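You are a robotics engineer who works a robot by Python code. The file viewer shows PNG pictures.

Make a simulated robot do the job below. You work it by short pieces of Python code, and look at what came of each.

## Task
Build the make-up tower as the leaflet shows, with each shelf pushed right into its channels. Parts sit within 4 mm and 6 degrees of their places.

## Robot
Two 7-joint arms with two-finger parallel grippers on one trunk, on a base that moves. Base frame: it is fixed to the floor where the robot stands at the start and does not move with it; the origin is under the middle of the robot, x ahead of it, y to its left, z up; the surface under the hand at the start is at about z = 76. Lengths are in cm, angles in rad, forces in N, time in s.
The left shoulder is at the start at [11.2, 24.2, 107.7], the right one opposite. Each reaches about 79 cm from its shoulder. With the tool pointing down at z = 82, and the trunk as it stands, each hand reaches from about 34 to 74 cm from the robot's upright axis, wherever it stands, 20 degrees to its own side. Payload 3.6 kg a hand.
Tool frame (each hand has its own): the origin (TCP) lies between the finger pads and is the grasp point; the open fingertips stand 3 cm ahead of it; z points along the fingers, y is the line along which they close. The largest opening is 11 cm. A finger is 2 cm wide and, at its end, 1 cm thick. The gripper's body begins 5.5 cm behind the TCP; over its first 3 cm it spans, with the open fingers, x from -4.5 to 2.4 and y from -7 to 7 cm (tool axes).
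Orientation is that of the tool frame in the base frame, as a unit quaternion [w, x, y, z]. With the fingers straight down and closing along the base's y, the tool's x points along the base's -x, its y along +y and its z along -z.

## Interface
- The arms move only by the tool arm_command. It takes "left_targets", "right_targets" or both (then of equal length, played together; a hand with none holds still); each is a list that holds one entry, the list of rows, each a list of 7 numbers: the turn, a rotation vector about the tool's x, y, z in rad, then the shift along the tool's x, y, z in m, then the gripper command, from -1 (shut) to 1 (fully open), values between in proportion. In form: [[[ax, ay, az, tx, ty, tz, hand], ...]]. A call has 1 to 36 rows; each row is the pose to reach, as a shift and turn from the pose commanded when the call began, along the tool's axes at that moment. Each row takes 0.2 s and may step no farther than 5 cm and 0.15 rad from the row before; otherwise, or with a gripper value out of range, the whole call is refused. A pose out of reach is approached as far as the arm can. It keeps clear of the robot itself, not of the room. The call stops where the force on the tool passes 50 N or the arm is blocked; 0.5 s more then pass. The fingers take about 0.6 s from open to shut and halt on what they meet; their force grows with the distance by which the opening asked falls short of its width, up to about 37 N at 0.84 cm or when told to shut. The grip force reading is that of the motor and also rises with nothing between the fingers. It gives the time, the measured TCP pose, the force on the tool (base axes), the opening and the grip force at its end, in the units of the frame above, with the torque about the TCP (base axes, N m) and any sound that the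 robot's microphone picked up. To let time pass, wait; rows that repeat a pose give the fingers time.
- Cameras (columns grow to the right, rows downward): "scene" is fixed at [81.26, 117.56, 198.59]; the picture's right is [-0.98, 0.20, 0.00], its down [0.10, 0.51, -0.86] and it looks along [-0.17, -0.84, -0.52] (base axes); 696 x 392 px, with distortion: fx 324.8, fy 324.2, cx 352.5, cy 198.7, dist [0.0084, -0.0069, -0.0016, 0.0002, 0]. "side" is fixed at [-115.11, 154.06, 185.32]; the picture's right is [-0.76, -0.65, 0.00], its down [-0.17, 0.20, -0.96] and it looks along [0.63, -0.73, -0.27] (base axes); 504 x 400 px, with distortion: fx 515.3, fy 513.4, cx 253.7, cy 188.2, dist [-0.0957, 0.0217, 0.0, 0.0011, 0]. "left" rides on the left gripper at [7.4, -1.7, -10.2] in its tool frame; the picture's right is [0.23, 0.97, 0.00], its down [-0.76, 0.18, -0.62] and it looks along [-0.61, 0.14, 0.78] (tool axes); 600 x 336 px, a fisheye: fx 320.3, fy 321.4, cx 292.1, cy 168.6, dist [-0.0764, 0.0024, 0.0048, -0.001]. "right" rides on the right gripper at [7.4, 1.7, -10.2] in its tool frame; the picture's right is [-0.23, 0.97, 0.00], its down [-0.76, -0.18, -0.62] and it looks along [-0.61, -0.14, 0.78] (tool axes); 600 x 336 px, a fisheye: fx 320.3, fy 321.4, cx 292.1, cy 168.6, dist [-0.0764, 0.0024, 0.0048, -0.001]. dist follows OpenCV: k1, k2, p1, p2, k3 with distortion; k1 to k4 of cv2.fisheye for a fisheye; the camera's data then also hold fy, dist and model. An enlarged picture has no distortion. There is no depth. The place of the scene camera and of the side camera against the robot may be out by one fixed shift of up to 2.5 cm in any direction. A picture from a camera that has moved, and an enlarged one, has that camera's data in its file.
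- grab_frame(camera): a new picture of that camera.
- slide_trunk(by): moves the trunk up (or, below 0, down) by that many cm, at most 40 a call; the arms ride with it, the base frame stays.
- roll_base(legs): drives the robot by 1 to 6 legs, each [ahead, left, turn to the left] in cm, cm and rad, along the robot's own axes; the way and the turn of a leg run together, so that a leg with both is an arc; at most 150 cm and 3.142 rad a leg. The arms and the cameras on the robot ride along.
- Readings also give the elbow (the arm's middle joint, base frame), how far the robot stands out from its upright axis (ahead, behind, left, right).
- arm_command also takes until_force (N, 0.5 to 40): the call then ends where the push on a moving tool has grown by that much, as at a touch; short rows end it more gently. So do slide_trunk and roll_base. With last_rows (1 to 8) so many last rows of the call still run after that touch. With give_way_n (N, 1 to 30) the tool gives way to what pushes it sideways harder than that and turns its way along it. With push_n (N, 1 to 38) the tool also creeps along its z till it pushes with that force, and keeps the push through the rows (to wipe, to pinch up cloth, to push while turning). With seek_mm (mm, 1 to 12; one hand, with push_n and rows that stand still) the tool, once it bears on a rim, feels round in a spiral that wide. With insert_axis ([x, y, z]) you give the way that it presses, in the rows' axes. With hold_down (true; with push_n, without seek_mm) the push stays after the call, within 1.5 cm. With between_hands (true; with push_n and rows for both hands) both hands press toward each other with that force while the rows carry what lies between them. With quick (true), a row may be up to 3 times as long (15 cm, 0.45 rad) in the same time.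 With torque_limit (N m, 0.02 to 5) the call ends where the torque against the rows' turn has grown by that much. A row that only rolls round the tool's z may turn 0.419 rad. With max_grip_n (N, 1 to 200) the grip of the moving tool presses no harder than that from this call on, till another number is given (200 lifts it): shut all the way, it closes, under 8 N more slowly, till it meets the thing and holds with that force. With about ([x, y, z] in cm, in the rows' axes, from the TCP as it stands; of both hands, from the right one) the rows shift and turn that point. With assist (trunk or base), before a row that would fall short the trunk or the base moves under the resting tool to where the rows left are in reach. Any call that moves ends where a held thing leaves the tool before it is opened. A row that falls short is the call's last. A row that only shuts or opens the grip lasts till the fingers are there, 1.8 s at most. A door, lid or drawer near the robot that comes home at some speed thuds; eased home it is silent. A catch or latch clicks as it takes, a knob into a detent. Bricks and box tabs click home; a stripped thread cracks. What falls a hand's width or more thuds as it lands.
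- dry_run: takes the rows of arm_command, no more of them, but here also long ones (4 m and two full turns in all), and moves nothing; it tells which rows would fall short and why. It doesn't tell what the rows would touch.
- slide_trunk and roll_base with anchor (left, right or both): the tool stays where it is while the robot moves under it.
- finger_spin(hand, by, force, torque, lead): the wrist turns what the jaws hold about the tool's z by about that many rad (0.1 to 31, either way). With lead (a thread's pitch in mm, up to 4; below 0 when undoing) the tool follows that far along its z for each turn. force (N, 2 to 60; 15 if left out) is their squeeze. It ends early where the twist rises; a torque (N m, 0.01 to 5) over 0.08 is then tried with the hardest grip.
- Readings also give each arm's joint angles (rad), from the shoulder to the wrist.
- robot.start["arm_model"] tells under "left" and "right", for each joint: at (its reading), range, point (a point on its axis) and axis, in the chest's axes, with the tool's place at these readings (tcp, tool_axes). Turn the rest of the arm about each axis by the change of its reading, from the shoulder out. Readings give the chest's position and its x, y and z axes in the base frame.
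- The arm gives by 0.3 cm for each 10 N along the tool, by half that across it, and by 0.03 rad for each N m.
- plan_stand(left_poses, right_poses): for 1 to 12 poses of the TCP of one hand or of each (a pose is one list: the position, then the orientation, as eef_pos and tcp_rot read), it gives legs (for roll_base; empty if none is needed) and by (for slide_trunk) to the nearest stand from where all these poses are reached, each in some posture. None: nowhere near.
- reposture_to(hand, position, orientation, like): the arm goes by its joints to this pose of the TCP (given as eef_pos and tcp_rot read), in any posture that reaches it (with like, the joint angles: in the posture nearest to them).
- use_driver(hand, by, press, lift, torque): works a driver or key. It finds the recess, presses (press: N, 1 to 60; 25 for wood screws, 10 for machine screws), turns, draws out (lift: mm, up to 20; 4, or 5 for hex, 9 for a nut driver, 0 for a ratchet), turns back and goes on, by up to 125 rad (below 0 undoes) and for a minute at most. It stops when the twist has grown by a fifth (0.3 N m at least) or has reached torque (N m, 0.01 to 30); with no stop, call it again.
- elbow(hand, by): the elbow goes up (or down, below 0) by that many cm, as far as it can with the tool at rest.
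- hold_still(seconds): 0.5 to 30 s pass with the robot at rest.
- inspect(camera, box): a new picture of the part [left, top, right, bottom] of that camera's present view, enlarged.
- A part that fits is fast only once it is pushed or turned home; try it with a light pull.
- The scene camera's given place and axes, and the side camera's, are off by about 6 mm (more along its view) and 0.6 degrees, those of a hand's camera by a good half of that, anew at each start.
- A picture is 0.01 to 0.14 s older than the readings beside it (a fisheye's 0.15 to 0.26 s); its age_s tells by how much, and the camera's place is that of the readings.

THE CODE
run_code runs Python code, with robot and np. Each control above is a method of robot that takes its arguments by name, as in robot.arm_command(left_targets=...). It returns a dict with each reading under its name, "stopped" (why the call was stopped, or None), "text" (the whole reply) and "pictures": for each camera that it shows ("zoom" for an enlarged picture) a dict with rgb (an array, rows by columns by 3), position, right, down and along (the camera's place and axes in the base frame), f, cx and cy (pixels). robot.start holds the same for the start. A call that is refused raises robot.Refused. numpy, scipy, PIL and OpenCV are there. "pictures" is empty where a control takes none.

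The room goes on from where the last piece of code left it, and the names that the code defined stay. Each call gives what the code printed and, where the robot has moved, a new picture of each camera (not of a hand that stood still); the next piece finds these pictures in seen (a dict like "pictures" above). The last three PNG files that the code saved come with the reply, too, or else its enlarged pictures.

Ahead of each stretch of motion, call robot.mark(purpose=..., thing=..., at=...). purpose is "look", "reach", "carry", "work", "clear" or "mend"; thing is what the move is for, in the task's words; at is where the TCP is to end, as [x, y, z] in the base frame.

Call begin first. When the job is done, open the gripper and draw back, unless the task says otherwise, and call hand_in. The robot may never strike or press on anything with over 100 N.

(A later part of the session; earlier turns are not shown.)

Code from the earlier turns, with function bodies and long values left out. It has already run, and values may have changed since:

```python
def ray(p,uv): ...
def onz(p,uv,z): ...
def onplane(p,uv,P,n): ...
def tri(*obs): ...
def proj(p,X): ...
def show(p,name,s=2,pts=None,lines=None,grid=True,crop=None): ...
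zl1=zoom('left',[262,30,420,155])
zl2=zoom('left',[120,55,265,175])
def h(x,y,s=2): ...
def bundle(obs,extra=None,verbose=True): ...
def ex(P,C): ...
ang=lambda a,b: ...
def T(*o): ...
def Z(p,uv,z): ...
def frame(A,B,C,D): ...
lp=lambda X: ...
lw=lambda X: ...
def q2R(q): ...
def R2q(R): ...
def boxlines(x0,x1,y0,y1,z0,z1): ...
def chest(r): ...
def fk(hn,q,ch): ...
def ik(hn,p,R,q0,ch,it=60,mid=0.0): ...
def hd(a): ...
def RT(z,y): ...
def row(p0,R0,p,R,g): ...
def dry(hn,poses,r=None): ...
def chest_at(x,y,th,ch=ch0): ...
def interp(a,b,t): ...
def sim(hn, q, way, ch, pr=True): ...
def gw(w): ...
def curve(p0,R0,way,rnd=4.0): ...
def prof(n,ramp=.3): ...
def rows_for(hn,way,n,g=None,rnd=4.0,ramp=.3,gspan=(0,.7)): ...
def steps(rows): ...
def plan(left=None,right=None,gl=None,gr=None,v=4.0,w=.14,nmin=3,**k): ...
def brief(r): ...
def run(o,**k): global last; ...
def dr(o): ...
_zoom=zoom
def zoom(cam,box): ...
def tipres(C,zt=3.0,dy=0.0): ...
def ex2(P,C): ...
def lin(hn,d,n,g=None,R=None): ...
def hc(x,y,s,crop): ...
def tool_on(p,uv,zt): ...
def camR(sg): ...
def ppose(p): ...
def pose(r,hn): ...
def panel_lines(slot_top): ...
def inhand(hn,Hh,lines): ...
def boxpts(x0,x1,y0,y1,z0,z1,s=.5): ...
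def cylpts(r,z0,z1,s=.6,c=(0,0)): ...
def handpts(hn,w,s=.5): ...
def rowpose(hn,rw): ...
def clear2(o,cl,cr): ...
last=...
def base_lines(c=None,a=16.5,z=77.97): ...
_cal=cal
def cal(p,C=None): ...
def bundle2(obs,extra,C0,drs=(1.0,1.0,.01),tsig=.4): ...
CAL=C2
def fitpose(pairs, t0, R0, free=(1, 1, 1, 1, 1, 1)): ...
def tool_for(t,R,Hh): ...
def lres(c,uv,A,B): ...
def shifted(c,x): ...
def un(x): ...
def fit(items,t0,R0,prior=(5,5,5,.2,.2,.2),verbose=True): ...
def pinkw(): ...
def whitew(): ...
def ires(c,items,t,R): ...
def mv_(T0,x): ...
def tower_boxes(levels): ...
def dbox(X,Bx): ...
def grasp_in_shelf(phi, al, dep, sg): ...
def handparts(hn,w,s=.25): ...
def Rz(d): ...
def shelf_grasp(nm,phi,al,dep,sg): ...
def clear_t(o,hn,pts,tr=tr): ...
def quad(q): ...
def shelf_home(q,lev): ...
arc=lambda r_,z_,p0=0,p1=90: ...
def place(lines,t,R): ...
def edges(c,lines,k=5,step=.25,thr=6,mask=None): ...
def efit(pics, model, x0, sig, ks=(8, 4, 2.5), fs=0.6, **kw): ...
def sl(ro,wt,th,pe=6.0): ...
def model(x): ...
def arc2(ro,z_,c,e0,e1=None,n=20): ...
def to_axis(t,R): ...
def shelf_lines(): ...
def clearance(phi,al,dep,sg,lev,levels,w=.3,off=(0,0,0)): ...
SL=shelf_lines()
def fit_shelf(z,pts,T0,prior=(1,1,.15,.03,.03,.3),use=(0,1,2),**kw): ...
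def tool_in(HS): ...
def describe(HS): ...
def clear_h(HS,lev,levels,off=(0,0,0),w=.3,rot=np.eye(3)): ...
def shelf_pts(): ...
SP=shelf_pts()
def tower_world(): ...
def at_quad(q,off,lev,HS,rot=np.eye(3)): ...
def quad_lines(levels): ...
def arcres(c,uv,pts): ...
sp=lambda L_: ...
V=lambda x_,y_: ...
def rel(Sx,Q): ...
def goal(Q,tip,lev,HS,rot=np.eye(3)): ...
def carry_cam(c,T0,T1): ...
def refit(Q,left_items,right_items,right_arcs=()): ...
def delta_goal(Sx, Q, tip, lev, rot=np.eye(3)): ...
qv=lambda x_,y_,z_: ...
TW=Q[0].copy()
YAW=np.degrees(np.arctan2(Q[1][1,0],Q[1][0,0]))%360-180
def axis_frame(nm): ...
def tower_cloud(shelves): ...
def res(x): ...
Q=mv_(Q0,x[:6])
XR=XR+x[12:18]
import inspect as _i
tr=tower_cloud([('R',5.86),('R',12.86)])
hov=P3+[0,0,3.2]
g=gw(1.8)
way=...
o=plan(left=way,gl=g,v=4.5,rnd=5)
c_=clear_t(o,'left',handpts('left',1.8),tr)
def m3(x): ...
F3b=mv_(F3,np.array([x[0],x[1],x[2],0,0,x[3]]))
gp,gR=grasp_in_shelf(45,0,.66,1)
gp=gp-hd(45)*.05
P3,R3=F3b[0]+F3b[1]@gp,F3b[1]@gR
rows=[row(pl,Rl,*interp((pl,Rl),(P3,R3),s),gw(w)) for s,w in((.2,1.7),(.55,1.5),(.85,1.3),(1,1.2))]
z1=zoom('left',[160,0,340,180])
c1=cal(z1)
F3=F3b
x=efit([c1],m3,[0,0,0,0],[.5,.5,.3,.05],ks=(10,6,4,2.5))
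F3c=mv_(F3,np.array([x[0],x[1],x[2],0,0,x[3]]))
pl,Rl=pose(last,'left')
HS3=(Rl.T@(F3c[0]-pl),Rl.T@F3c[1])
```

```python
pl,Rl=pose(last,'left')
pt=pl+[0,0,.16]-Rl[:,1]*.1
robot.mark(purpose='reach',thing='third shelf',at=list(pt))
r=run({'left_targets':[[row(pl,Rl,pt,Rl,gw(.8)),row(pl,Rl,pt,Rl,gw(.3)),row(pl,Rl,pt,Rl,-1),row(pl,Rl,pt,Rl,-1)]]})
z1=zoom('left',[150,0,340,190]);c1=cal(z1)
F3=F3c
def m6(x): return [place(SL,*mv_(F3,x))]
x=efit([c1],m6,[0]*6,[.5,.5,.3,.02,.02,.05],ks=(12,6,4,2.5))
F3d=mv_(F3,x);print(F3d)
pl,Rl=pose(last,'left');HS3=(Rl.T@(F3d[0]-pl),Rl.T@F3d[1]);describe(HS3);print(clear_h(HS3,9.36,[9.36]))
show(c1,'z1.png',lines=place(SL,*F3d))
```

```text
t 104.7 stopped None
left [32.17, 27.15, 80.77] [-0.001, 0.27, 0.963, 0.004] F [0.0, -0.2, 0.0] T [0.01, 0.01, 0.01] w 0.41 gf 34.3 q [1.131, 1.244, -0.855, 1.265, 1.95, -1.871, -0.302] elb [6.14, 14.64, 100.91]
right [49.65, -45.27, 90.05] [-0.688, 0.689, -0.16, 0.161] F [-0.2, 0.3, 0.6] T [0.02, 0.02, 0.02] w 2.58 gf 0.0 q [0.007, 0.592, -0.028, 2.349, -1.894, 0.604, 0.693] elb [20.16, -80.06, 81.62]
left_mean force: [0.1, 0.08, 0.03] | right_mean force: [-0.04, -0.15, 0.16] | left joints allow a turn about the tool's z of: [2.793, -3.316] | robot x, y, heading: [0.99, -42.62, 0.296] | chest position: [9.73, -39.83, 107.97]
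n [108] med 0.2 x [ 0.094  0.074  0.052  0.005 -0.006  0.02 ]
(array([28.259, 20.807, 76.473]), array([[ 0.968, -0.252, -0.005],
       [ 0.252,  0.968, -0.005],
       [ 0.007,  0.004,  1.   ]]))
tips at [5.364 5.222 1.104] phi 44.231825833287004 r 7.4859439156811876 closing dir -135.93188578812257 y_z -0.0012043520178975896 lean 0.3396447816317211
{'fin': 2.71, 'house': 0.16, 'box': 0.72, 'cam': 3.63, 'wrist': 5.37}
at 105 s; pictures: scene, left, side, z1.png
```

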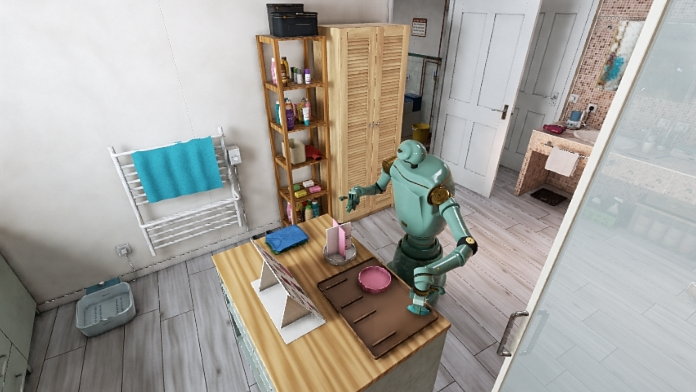

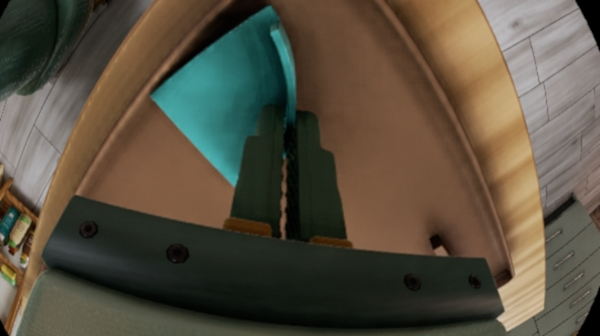

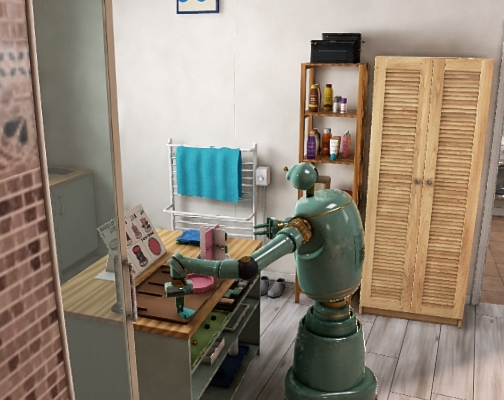

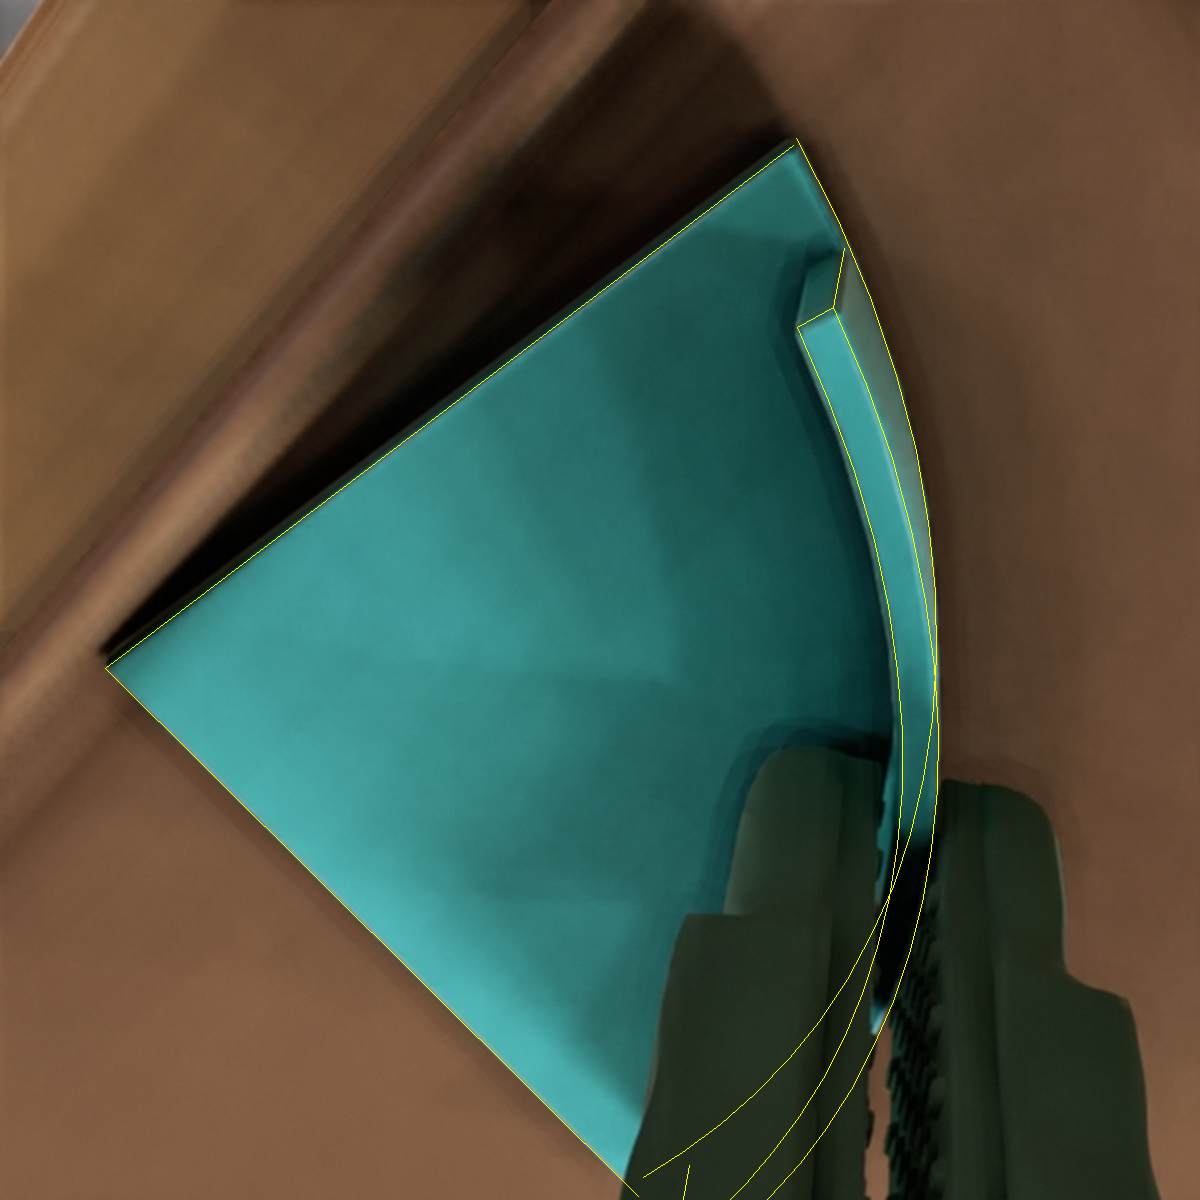

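```python
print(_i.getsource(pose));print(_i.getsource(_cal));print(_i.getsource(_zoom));print(CAL)
print(pose(last,'left'),last['left_eef_pos'],z1['position'],last['pictures']['left']['position'],c1['position'])
pl,Rl=pose(last,'left');print(Rl.T@(np.array(z1['position'])-pl),Rl.T@(c1['position']-pl))
```

```text
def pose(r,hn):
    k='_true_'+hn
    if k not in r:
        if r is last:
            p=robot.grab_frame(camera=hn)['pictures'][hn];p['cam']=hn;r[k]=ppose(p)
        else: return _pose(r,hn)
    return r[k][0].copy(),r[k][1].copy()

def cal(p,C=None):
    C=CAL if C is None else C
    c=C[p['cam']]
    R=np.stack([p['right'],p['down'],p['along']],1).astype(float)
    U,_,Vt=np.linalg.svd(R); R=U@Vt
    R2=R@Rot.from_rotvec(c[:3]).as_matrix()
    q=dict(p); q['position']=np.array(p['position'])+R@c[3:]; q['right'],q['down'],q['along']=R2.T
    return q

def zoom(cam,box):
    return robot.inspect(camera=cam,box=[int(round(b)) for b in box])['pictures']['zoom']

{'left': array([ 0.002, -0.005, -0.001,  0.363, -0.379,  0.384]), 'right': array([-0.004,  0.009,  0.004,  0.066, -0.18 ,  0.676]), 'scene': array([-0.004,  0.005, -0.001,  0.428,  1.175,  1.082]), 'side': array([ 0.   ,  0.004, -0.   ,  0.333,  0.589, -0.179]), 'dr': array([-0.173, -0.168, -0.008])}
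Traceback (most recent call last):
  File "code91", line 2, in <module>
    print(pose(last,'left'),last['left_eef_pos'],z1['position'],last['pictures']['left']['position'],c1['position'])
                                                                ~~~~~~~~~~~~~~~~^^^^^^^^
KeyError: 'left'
at 105 s; pictures: none, as the robot has not moved
```

```python
print(pose(last,'left')[0],last['left_eef_pos'],ppose(z1)[0])
for i in range(3):
    z_=zoom('left',[150,0,340,190]);print(ppose(z_)[0])
pz,Rz_=ppose(z1);HS3=(Rz_.T@(F3d[0]-pz),Rz_.T@F3d[1]);describe(HS3);print(clear_h(HS3,9.36,[9.36]))
print(last['text'])
```

```text
[32.129 27.183 80.632] [32.17, 27.15, 80.77] [32.129 27.183 80.632]
[32.129 27.183 80.632]
[32.129 27.183 80.632]
[32.129 27.183 80.632]
tips at [5.364 5.222 1.104] phi 44.231825833287004 r 7.4859439156811876 closing dir -135.93188578812257 y_z -0.0012043520178975896 lean 0.3396447816317211
{'fin': 2.71, 'house': 0.16, 'box': 0.72, 'cam': 3.63, 'wrist': 5.37}
time_s: 104.7
left_eef_pos: [32.17, 27.15, 80.77]
left_tcp_rot: [-0.001, 0.27, 0.963, 0.004]
left_wrist_force: [0.0, -0.2, 0.0]
left_mean force: [0.1, 0.08, 0.03]
left_torque: [0.01, 0.01, 0.01]
left_gripper_width: 0.41
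left_grasp_force: 34.3
left_joint angles: [1.131, 1.244, -0.855, 1.265, 1.95, -1.871, -0.302]
left_elbow: [6.14, 14.64, 100.91]
right_eef_pos: [49.65, -45.27, 90.05]
right_tcp_rot: [-0.688, 0.689, -0.16, 0.161]
right_wrist_force: [-0.2, 0.3, 0.6]
right_mean force: [-0.04, -0.15, 0.16]
right_torque: [0.02, 0.02, 0.02]
right_gripper_width: 2.58
right_grasp_force: 0.0
right_joint angles: [0.007, 0.592, -0.028, 2.349, -1.894, 0.604, 0.693]
right_elbow: [20.16, -80.06, 81.62]
left joints allow a turn about the tool's z of: [2.793, -3.316]
trunk travel left (down, up): [-19.2, 57.1]
robot x, y, heading: [0.99, -42.62, 0.296]
stands out: [56.2, 27.1, 64.1, 48.8]
chest position: [9.73, -39.83, 107.97]
chest axes: [[0.9233, 0.2821, -0.2607], [-0.2923, 0.9563, -0.0001], [0.2493, 0.0763, 0.9654]]
at 105 s; pictures: 254_zoom.png, 255_zoom.png, 256_zoom.png
```

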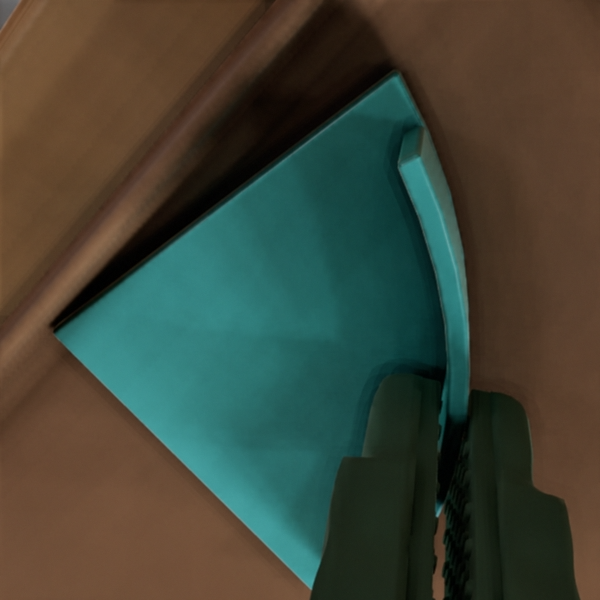

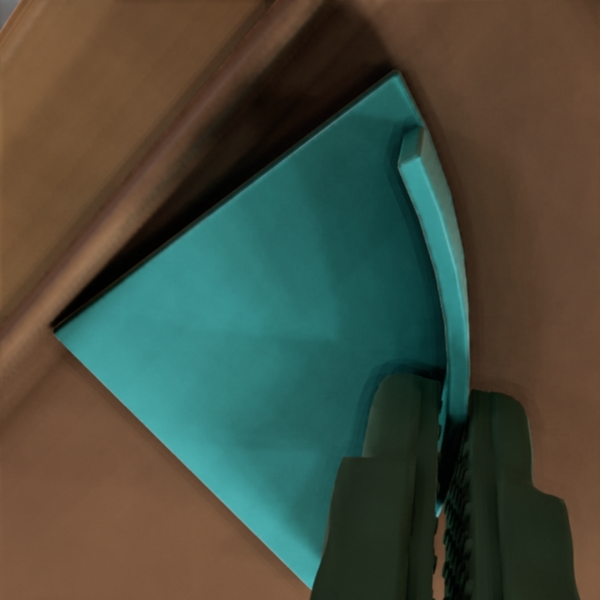

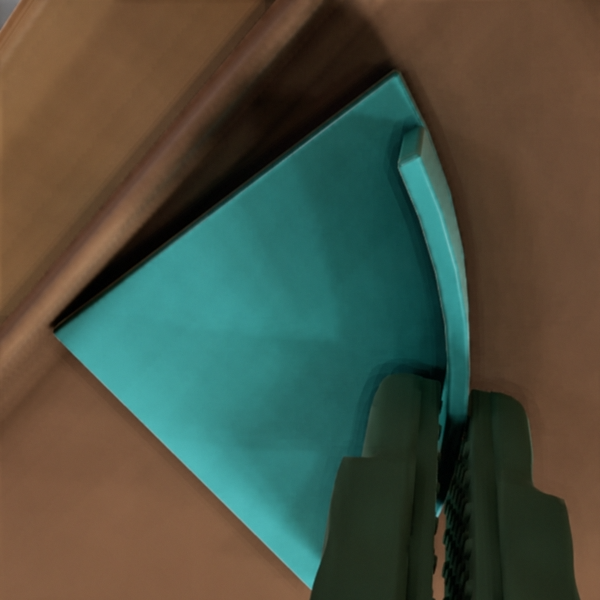

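```python
pl,Rl=pose(last,'left')
pt=pl+[0,0,.36]
robot.mark(purpose='mend',thing='third shelf, shallower grip',at=list(pt))
r=run({'left_targets':[[row(pl,Rl,pl,Rl,gw(.9)),row(pl,Rl,pt,Rl,gw(.9)),row(pl,Rl,pt,Rl,-1),row(pl,Rl,pt,Rl,-1)]]})
z1=zoom('left',[150,0,340,190]);c1=cal(z1)
F3=F3d
x=efit([c1],m6,[0]*6,[.5,.5,.3,.02,.02,.05],ks=(12,6,4,2.5))
F3e=mv_(F3,x);print(F3e)
pl,Rl=pose(last,'left');HS3=(Rl.T@(F3e[0]-pl),Rl.T@F3e[1]);describe(HS3);print(clear_h(HS3,9.36,[9.36]))
show(c1,'z1.png',lines=place(SL,*F3e))
```

```text
t 106.3 stopped None
left [32.07, 27.24, 81.24] [0.004, 0.27, 0.963, 0.004] F [0.2, 0.4, -0.3] T [-0.01, 0.02, 0.0] w 0.41 gf 36.7 q [1.136, 1.248, -0.85, 1.269, 1.957, -1.874, -0.302] elb [5.87, 14.59, 101.17]
right [49.64, -45.28, 90.05] [-0.688, 0.689, -0.16, 0.161] F [0.8, -0.2, 0.3] T [0.0, 0.04, 0.0] w 2.58 gf 0.1 q [0.007, 0.592, -0.028, 2.349, -1.894, 0.604, 0.693] elb [20.16, -80.06, 81.62]
left_mean force: [0.55, -0.36, -0.29] | right_mean force: [-0.13, -0.2, -0.12] | left joints allow a turn about the tool's z of: [2.793, -3.316] | robot x, y, heading: [0.99, -42.62, 0.296] | chest position: [9.73, -39.84, 107.97]
n [108] med 0.3 x [ 0.261 -0.04   0.01   0.013 -0.002  0.017]
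(array([28.52 , 20.767, 76.482]), array([[ 0.963, -0.269, -0.008],
       [ 0.268,  0.963, -0.018],
       [ 0.012,  0.016,  1.   ]]))
tips at [5.438 5.168 1.485] phi 43.54563829674336 r 7.502014513687398 closing dir -136.938596058969 y_z -0.00947142060358687 lean 0.7543408708277658
{'fin': 2.87, 'house': 0.57, 'box': 1.14, 'cam': 3.96, 'wrist': 5.82}
at 106 s; pictures: scene, left, side, z1.png
```

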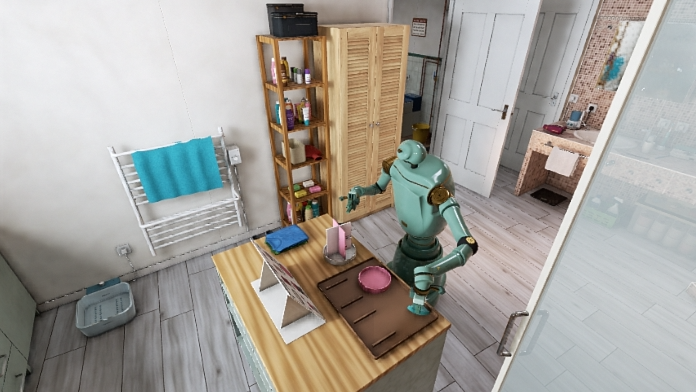

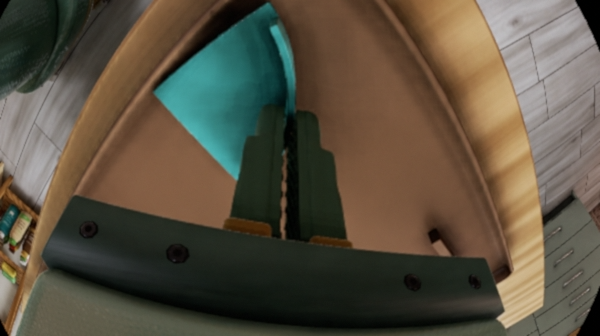

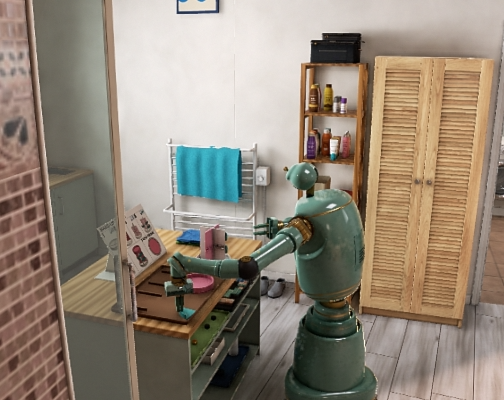

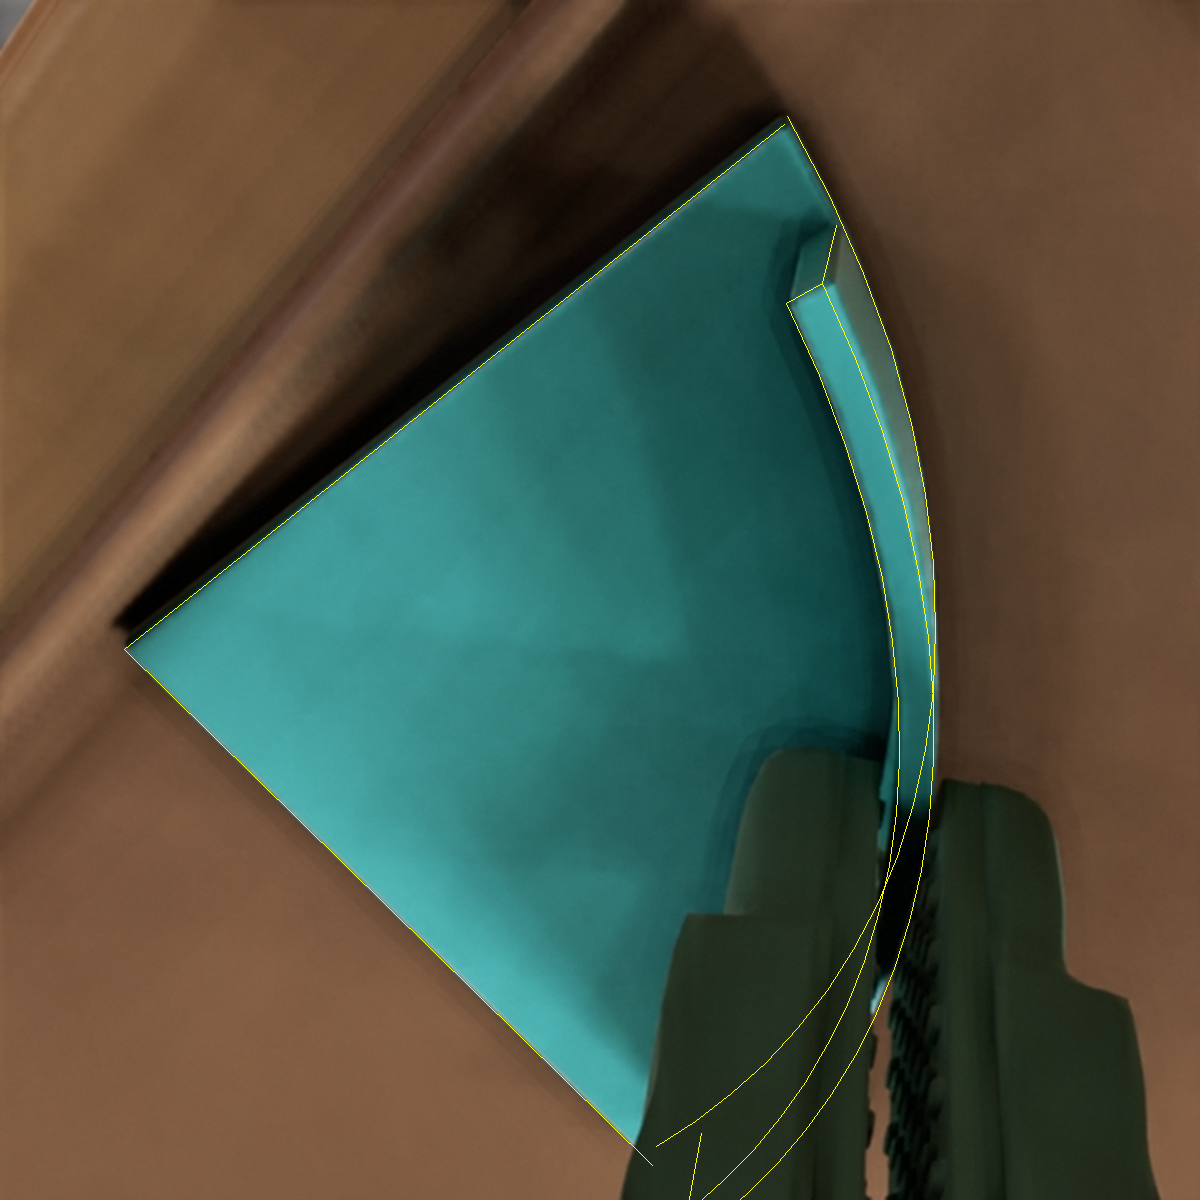

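```python
HS=HS3
QL=((Q[0]+TW)/2,Rz(YAW+90))
pl,Rl=pose(last,'left')
pa,Ra=goal(QL,(2.7,2.7),9.7,HS);pb,Rb=goal(QL,(9,9),10.5,HS)
way=[(pl+[0,0,7],Rl),(pb,Rb),(pa,Ra)]
o=plan(left=way,v=4,rnd=5);dr(o)
shp=SP@HS[1].T+HS[0]
print(clear_t(o,'left',handpts('left',.4),tr),clear_t(o,'left',shp,tr))
for x_ in o['left_targets'][0]:
    p_,R_=rowpose('left',x_);w_=shp@R_.T+p_;print(p_.round(1),w_[:,2].min().round(1),np.linalg.norm(w_[:,:2]-[46.25,4.8],axis=1).min().round(1))
sim('left',np.array(last['left_joint angles']),[('a',*way[0],None),('b',*way[1],None),('c',*way[2],None),('in',*goal(QL,(.3,.3),9.46,HS),None)],chest(last))
```

```text
22 rows: every row is in reach
[42.1 42.4 42.7 42.7 41.9 39.7 36.2 32.8 29.5 26.3 23.2 20.2 17.4 14.8 12.5 10.3  8.   5.9  4.2  3.   2.3  1.9] [40.9 40.9 41.  40.5 39.6 37.6 34.7 31.2 27.6 24.1 20.9 17.8 15.  12.5 10.5  8.7  6.6  5.   3.5  2.4  1.7  1.3]
[32.3 27.2 81.6] 77.0 21.1
[32.3 27.2 82.7] 78.1 21.1
[32.3 27.2 84.2] 79.6 21.1
[32.5 26.7 85.8] 81.2 20.6
[32.8 25.5 87.4] 82.7 19.6
[33.4 23.4 88.4] 83.8 17.5
[34.2 20.2 88.7] 84.1 14.6
[35.1 16.9 89. ] 84.4 11.6
[36.  13.6 89.3] 84.8 8.7
[36.9 10.4 89.6] 85.1 6.0
[37.7  7.1 89.9] 85.4 3.8
[38.6  3.8 90.2] 85.7 2.4
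[39.5  0.6 90.5] 86.0 3.5
[40.4 -2.7 90.8] 86.3 5.7
[41.3 -6.  91.1] 86.6 8.3
[42.4 -9.  91.3] 86.8 10.8
[ 44.1 -11.3  91.3] 86.8 13.0
[ 46.  -12.9  91.2] 86.7 14.7
[ 47.7 -13.9  91. ] 86.6 16.1
[ 49.1 -14.6  90.9] 86.4 17.3
[ 50.  -15.1  90.8] 86.3 18.1
[ 50.5 -15.4  90.8] 86.3 18.5
a            [ 1.29  1.27 -0.85  1.3   2.09 -2.12 -0.16] err 0.000 marg 0.74 elb [  6.  15. 103.] wr [ 32.  27. 107.]
b            [ 1.78  0.75 -1.41  1.96  2.29 -2.1   2.66] err 0.000 marg 0.34 elb [ 22.   9. 107.] wr [ 42. -11. 111.]
c            [ 1.76  0.48 -1.4   1.61  2.22 -2.1   2.58] err 0.000 marg 0.35 elb [ 29.   4. 106.] wr [ 50. -15. 110.]
in           [ 1.76  0.37 -1.39  1.45  2.19 -2.11  2.53] err 0.000 marg 0.42 elb [ 31.   1. 106.] wr [ 53. -17. 110.]
at 106 s; pictures: scene, side
```

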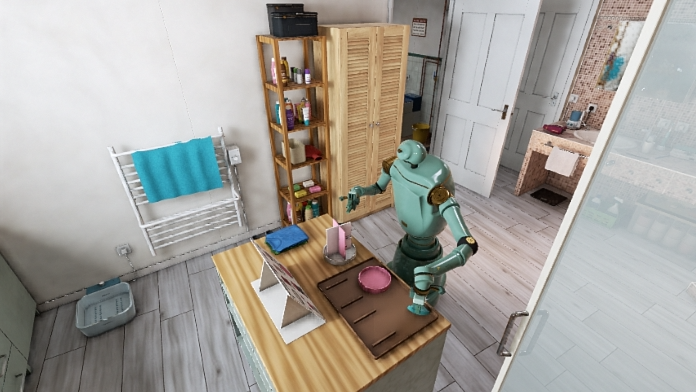

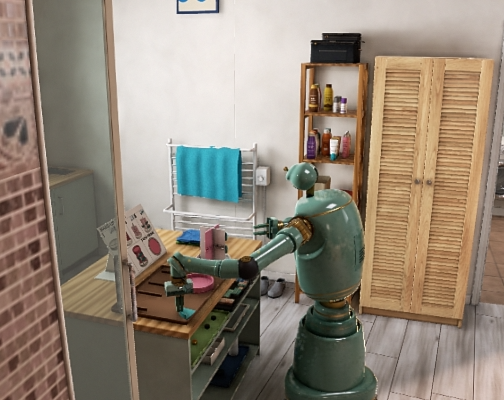

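```python
robot.mark(purpose='carry',thing='third shelf',at=list(pa))
r=run(o)
za=zoom('left',[90,0,350,260]);ca=cal(za)
pl,Rl=pose(last,'left');S0=(pl+Rl@HS[0],Rl@HS[1])
show(ca,'za.png',lines=place(SL,*S0)+place(quad_lines([9.36]),*QL))
zr=zoom('right',[290,60,390,160]);show(shifted(cal(zr),XR),'zr.png',lines=place(SL,*S0))
zs=zoom('scene',[315,200,385,270]);show(zs,'zs.png')
```

```text
t 111.2 stopped None
left [50.29, -15.47, 90.84] [0.002, -0.495, 0.869, -0.001] F [0.2, -0.8, -0.2] T [0.03, -0.02, 0.02] w 0.41 gf 36.6 q [1.791, 0.482, -1.428, 1.614, 2.243, -2.089, 2.578] elb [28.65, 3.65, 106.42]
right [49.65, -45.28, 90.04] [-0.688, 0.689, -0.16, 0.161] F [-0.6, -0.6, -0.4] T [0.01, 0.01, -0.05] w 2.58 gf 0.0 q [0.007, 0.592, -0.026, 2.354, -1.897, 0.606, 0.7] elb [20.22, -79.94, 81.5]
left joints allow a turn about the tool's z of: [5.934, -1.222] | robot x, y, heading: [0.99, -42.62, 0.296] | chest position: [9.77, -39.72, 107.74]
at 111 s; pictures: scene, left, side, za.png, zr.png, zs.png
```

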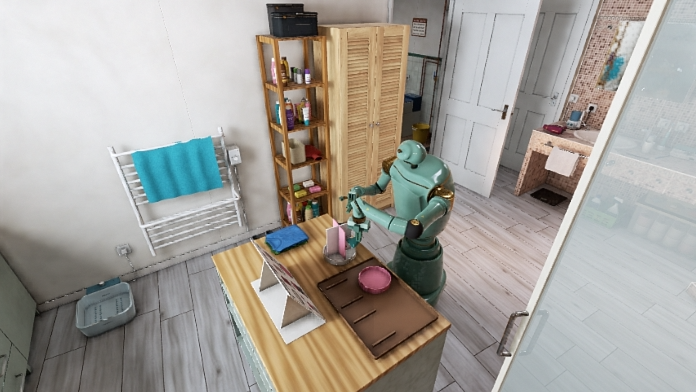

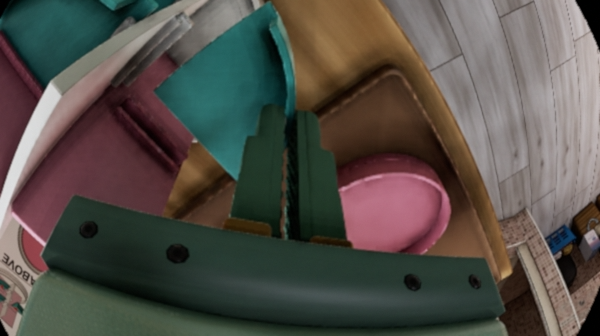

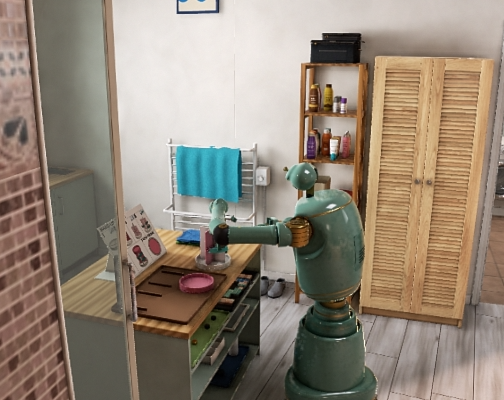

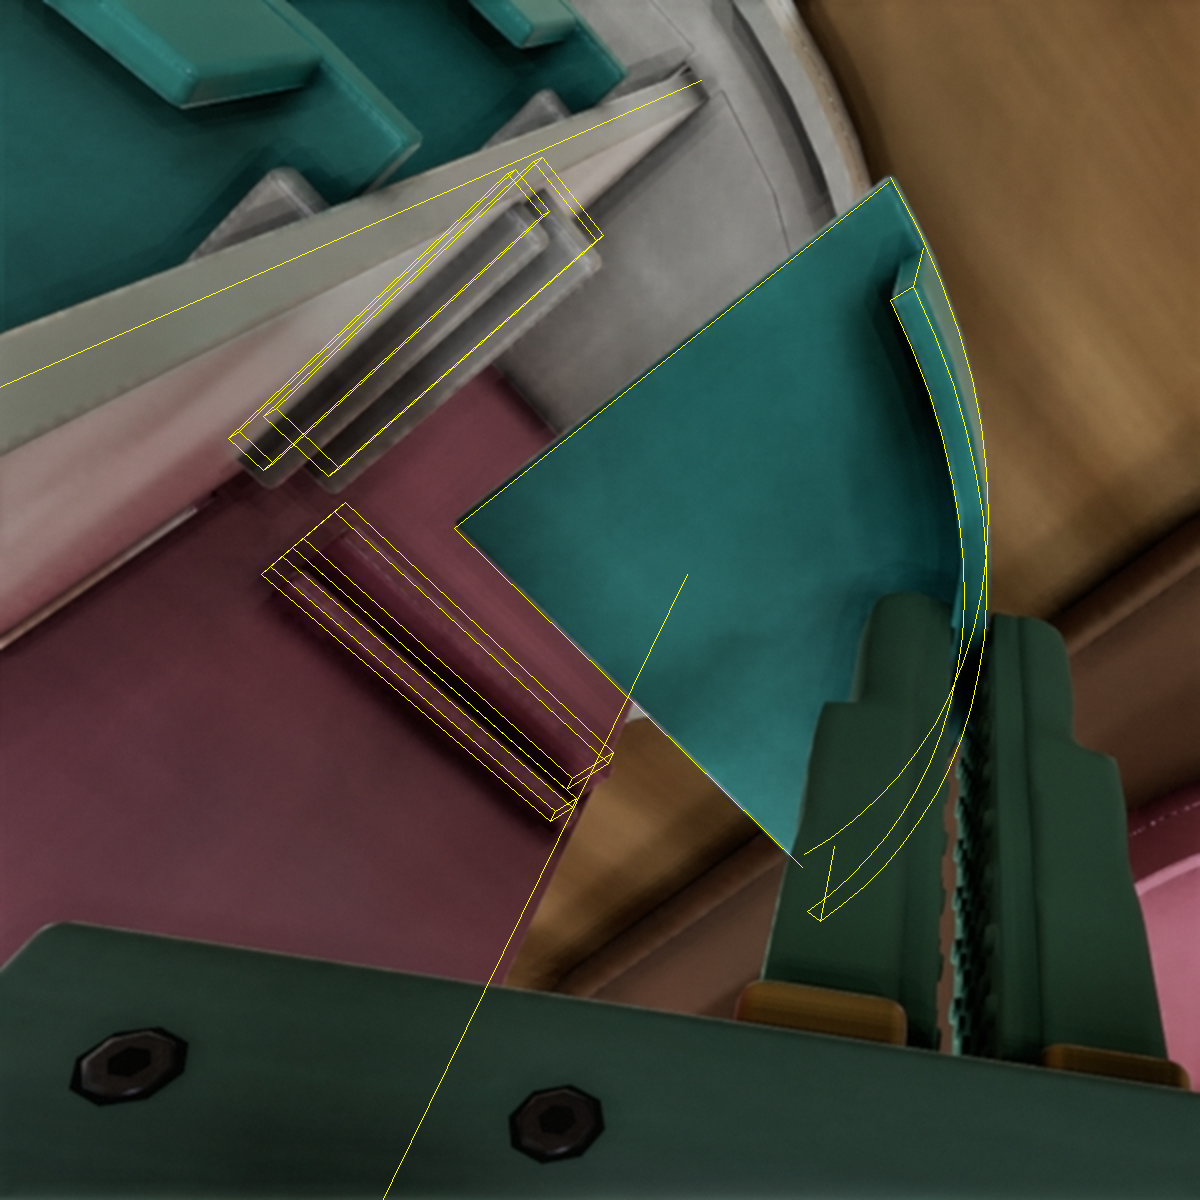

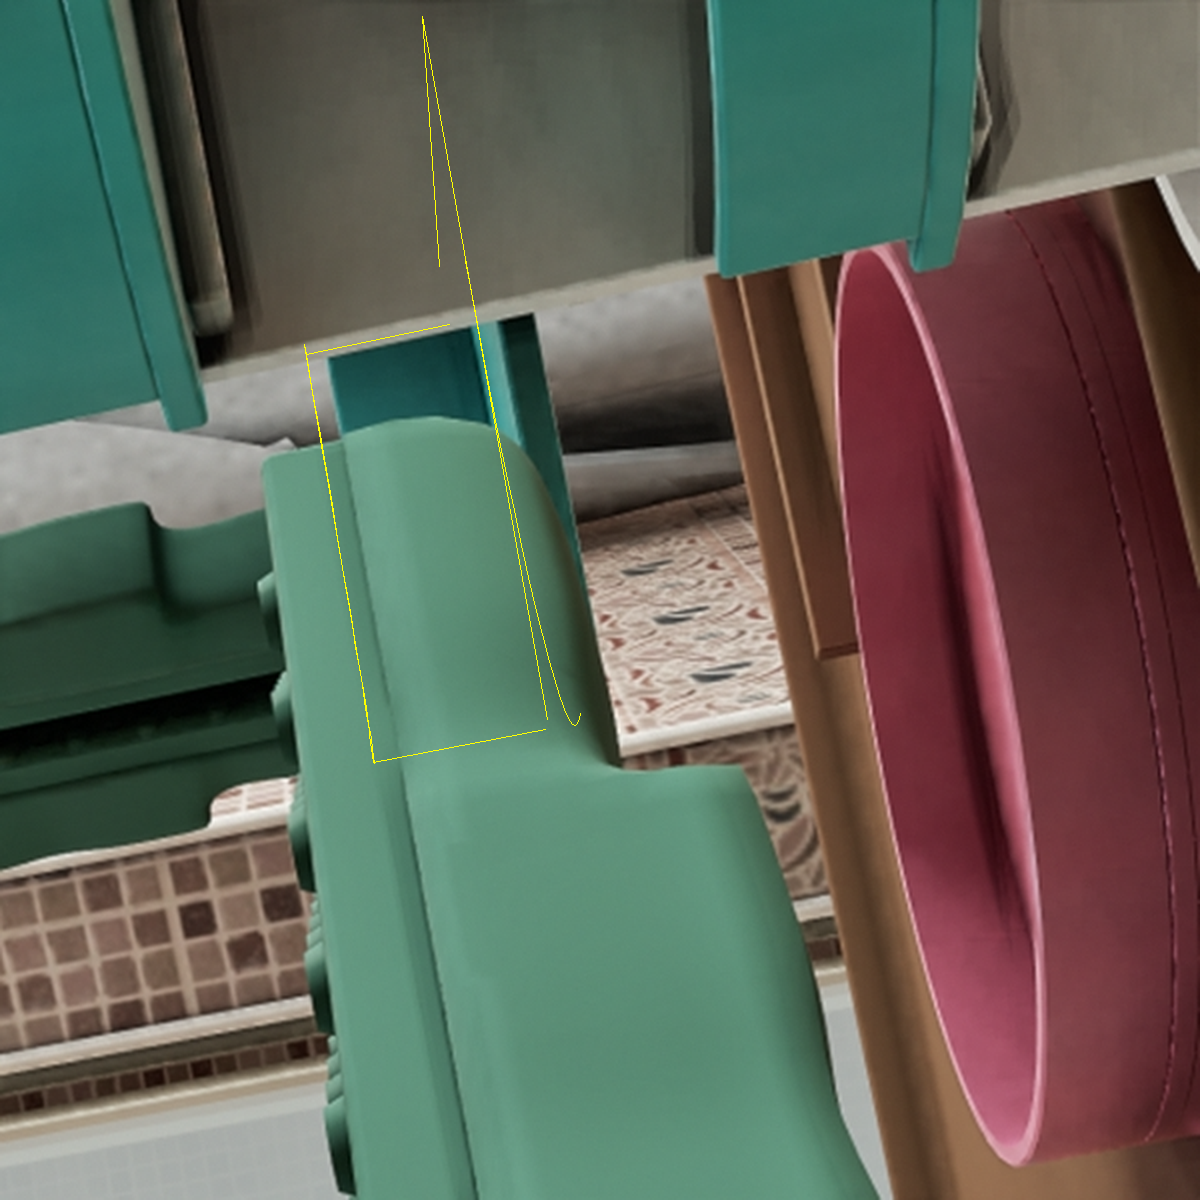

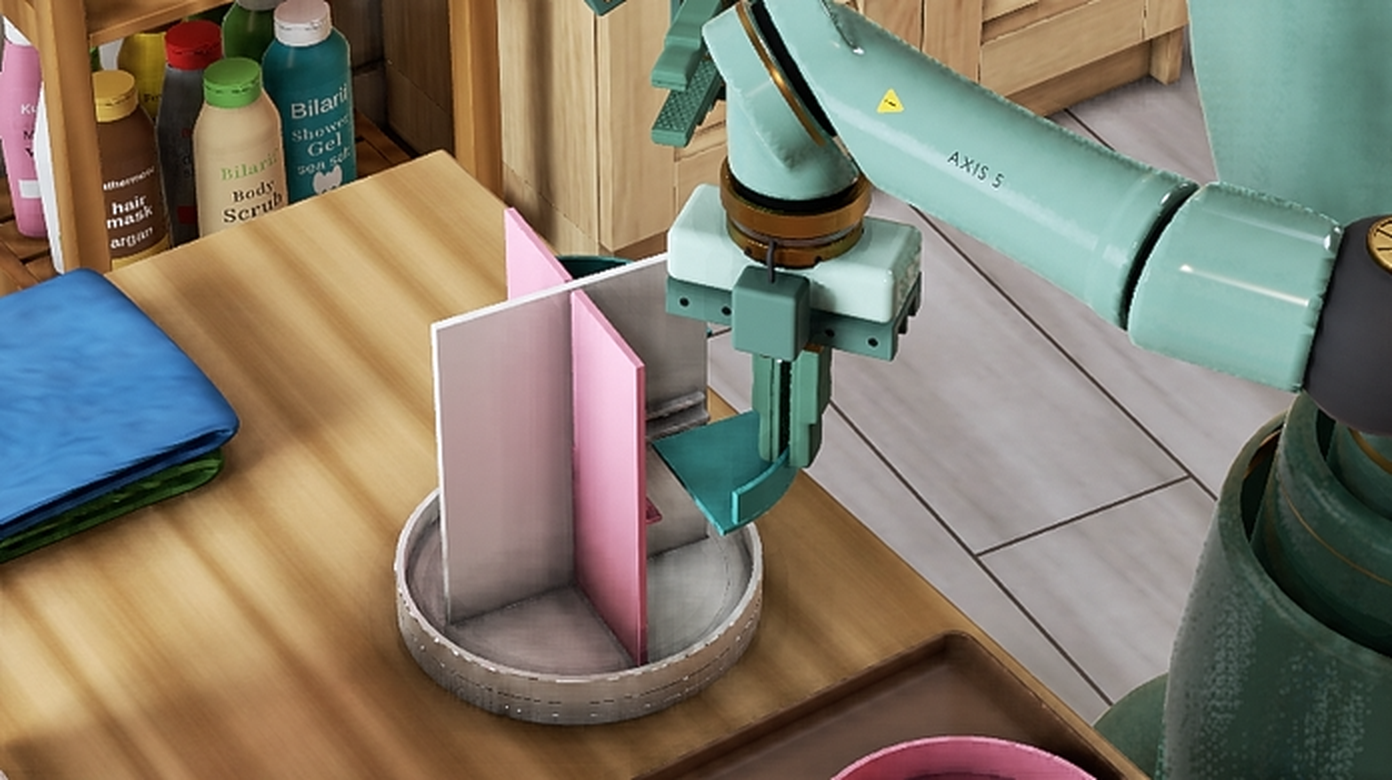

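```python
zl1=zoom('left',[100,-20,250,130]);show(zl1,'zl1.png')
zl2=zoom('left',[0,50,200,250]);show(zl2,'zl2.png')
zr=zoom('right',[295,55,375,135]);show(zr,'zr.png')
```

```text
Traceback (most recent call last):
  File "code96", line 1, in <module>
    zl1=zoom('left',[100,-20,250,130]);show(zl1,'zl1.png')
  File "code16", line 4, in zoom
    p=_zoom(cam,box);p['cam']=cam;p['last']=last;return p
  File "code4", line 35, in zoom
    return robot.inspect(camera=cam,box=[int(round(b)) for b in box])['pictures']['zoom']
           ~~~~~~~~~~~~~^^^^^^^^^^^^^^^^^^^^^^^^^^^^^^^^^^^^^^^^^^^^^
Refused: -20 is not a number from 0 to 336
at 111 s; pictures: none, as the robot has not moved
```

```python
zl1=zoom('left',[100,0,250,110]);show(zl1,'zl1.png')
zl2=zoom('left',[0,50,200,250]);show(zl2,'zl2.png')
zr=zoom('right',[295,55,375,135]);show(zr,'zr.png')
```

```text
at 111 s; pictures: zl1.png, zl2.png, zr.png
```

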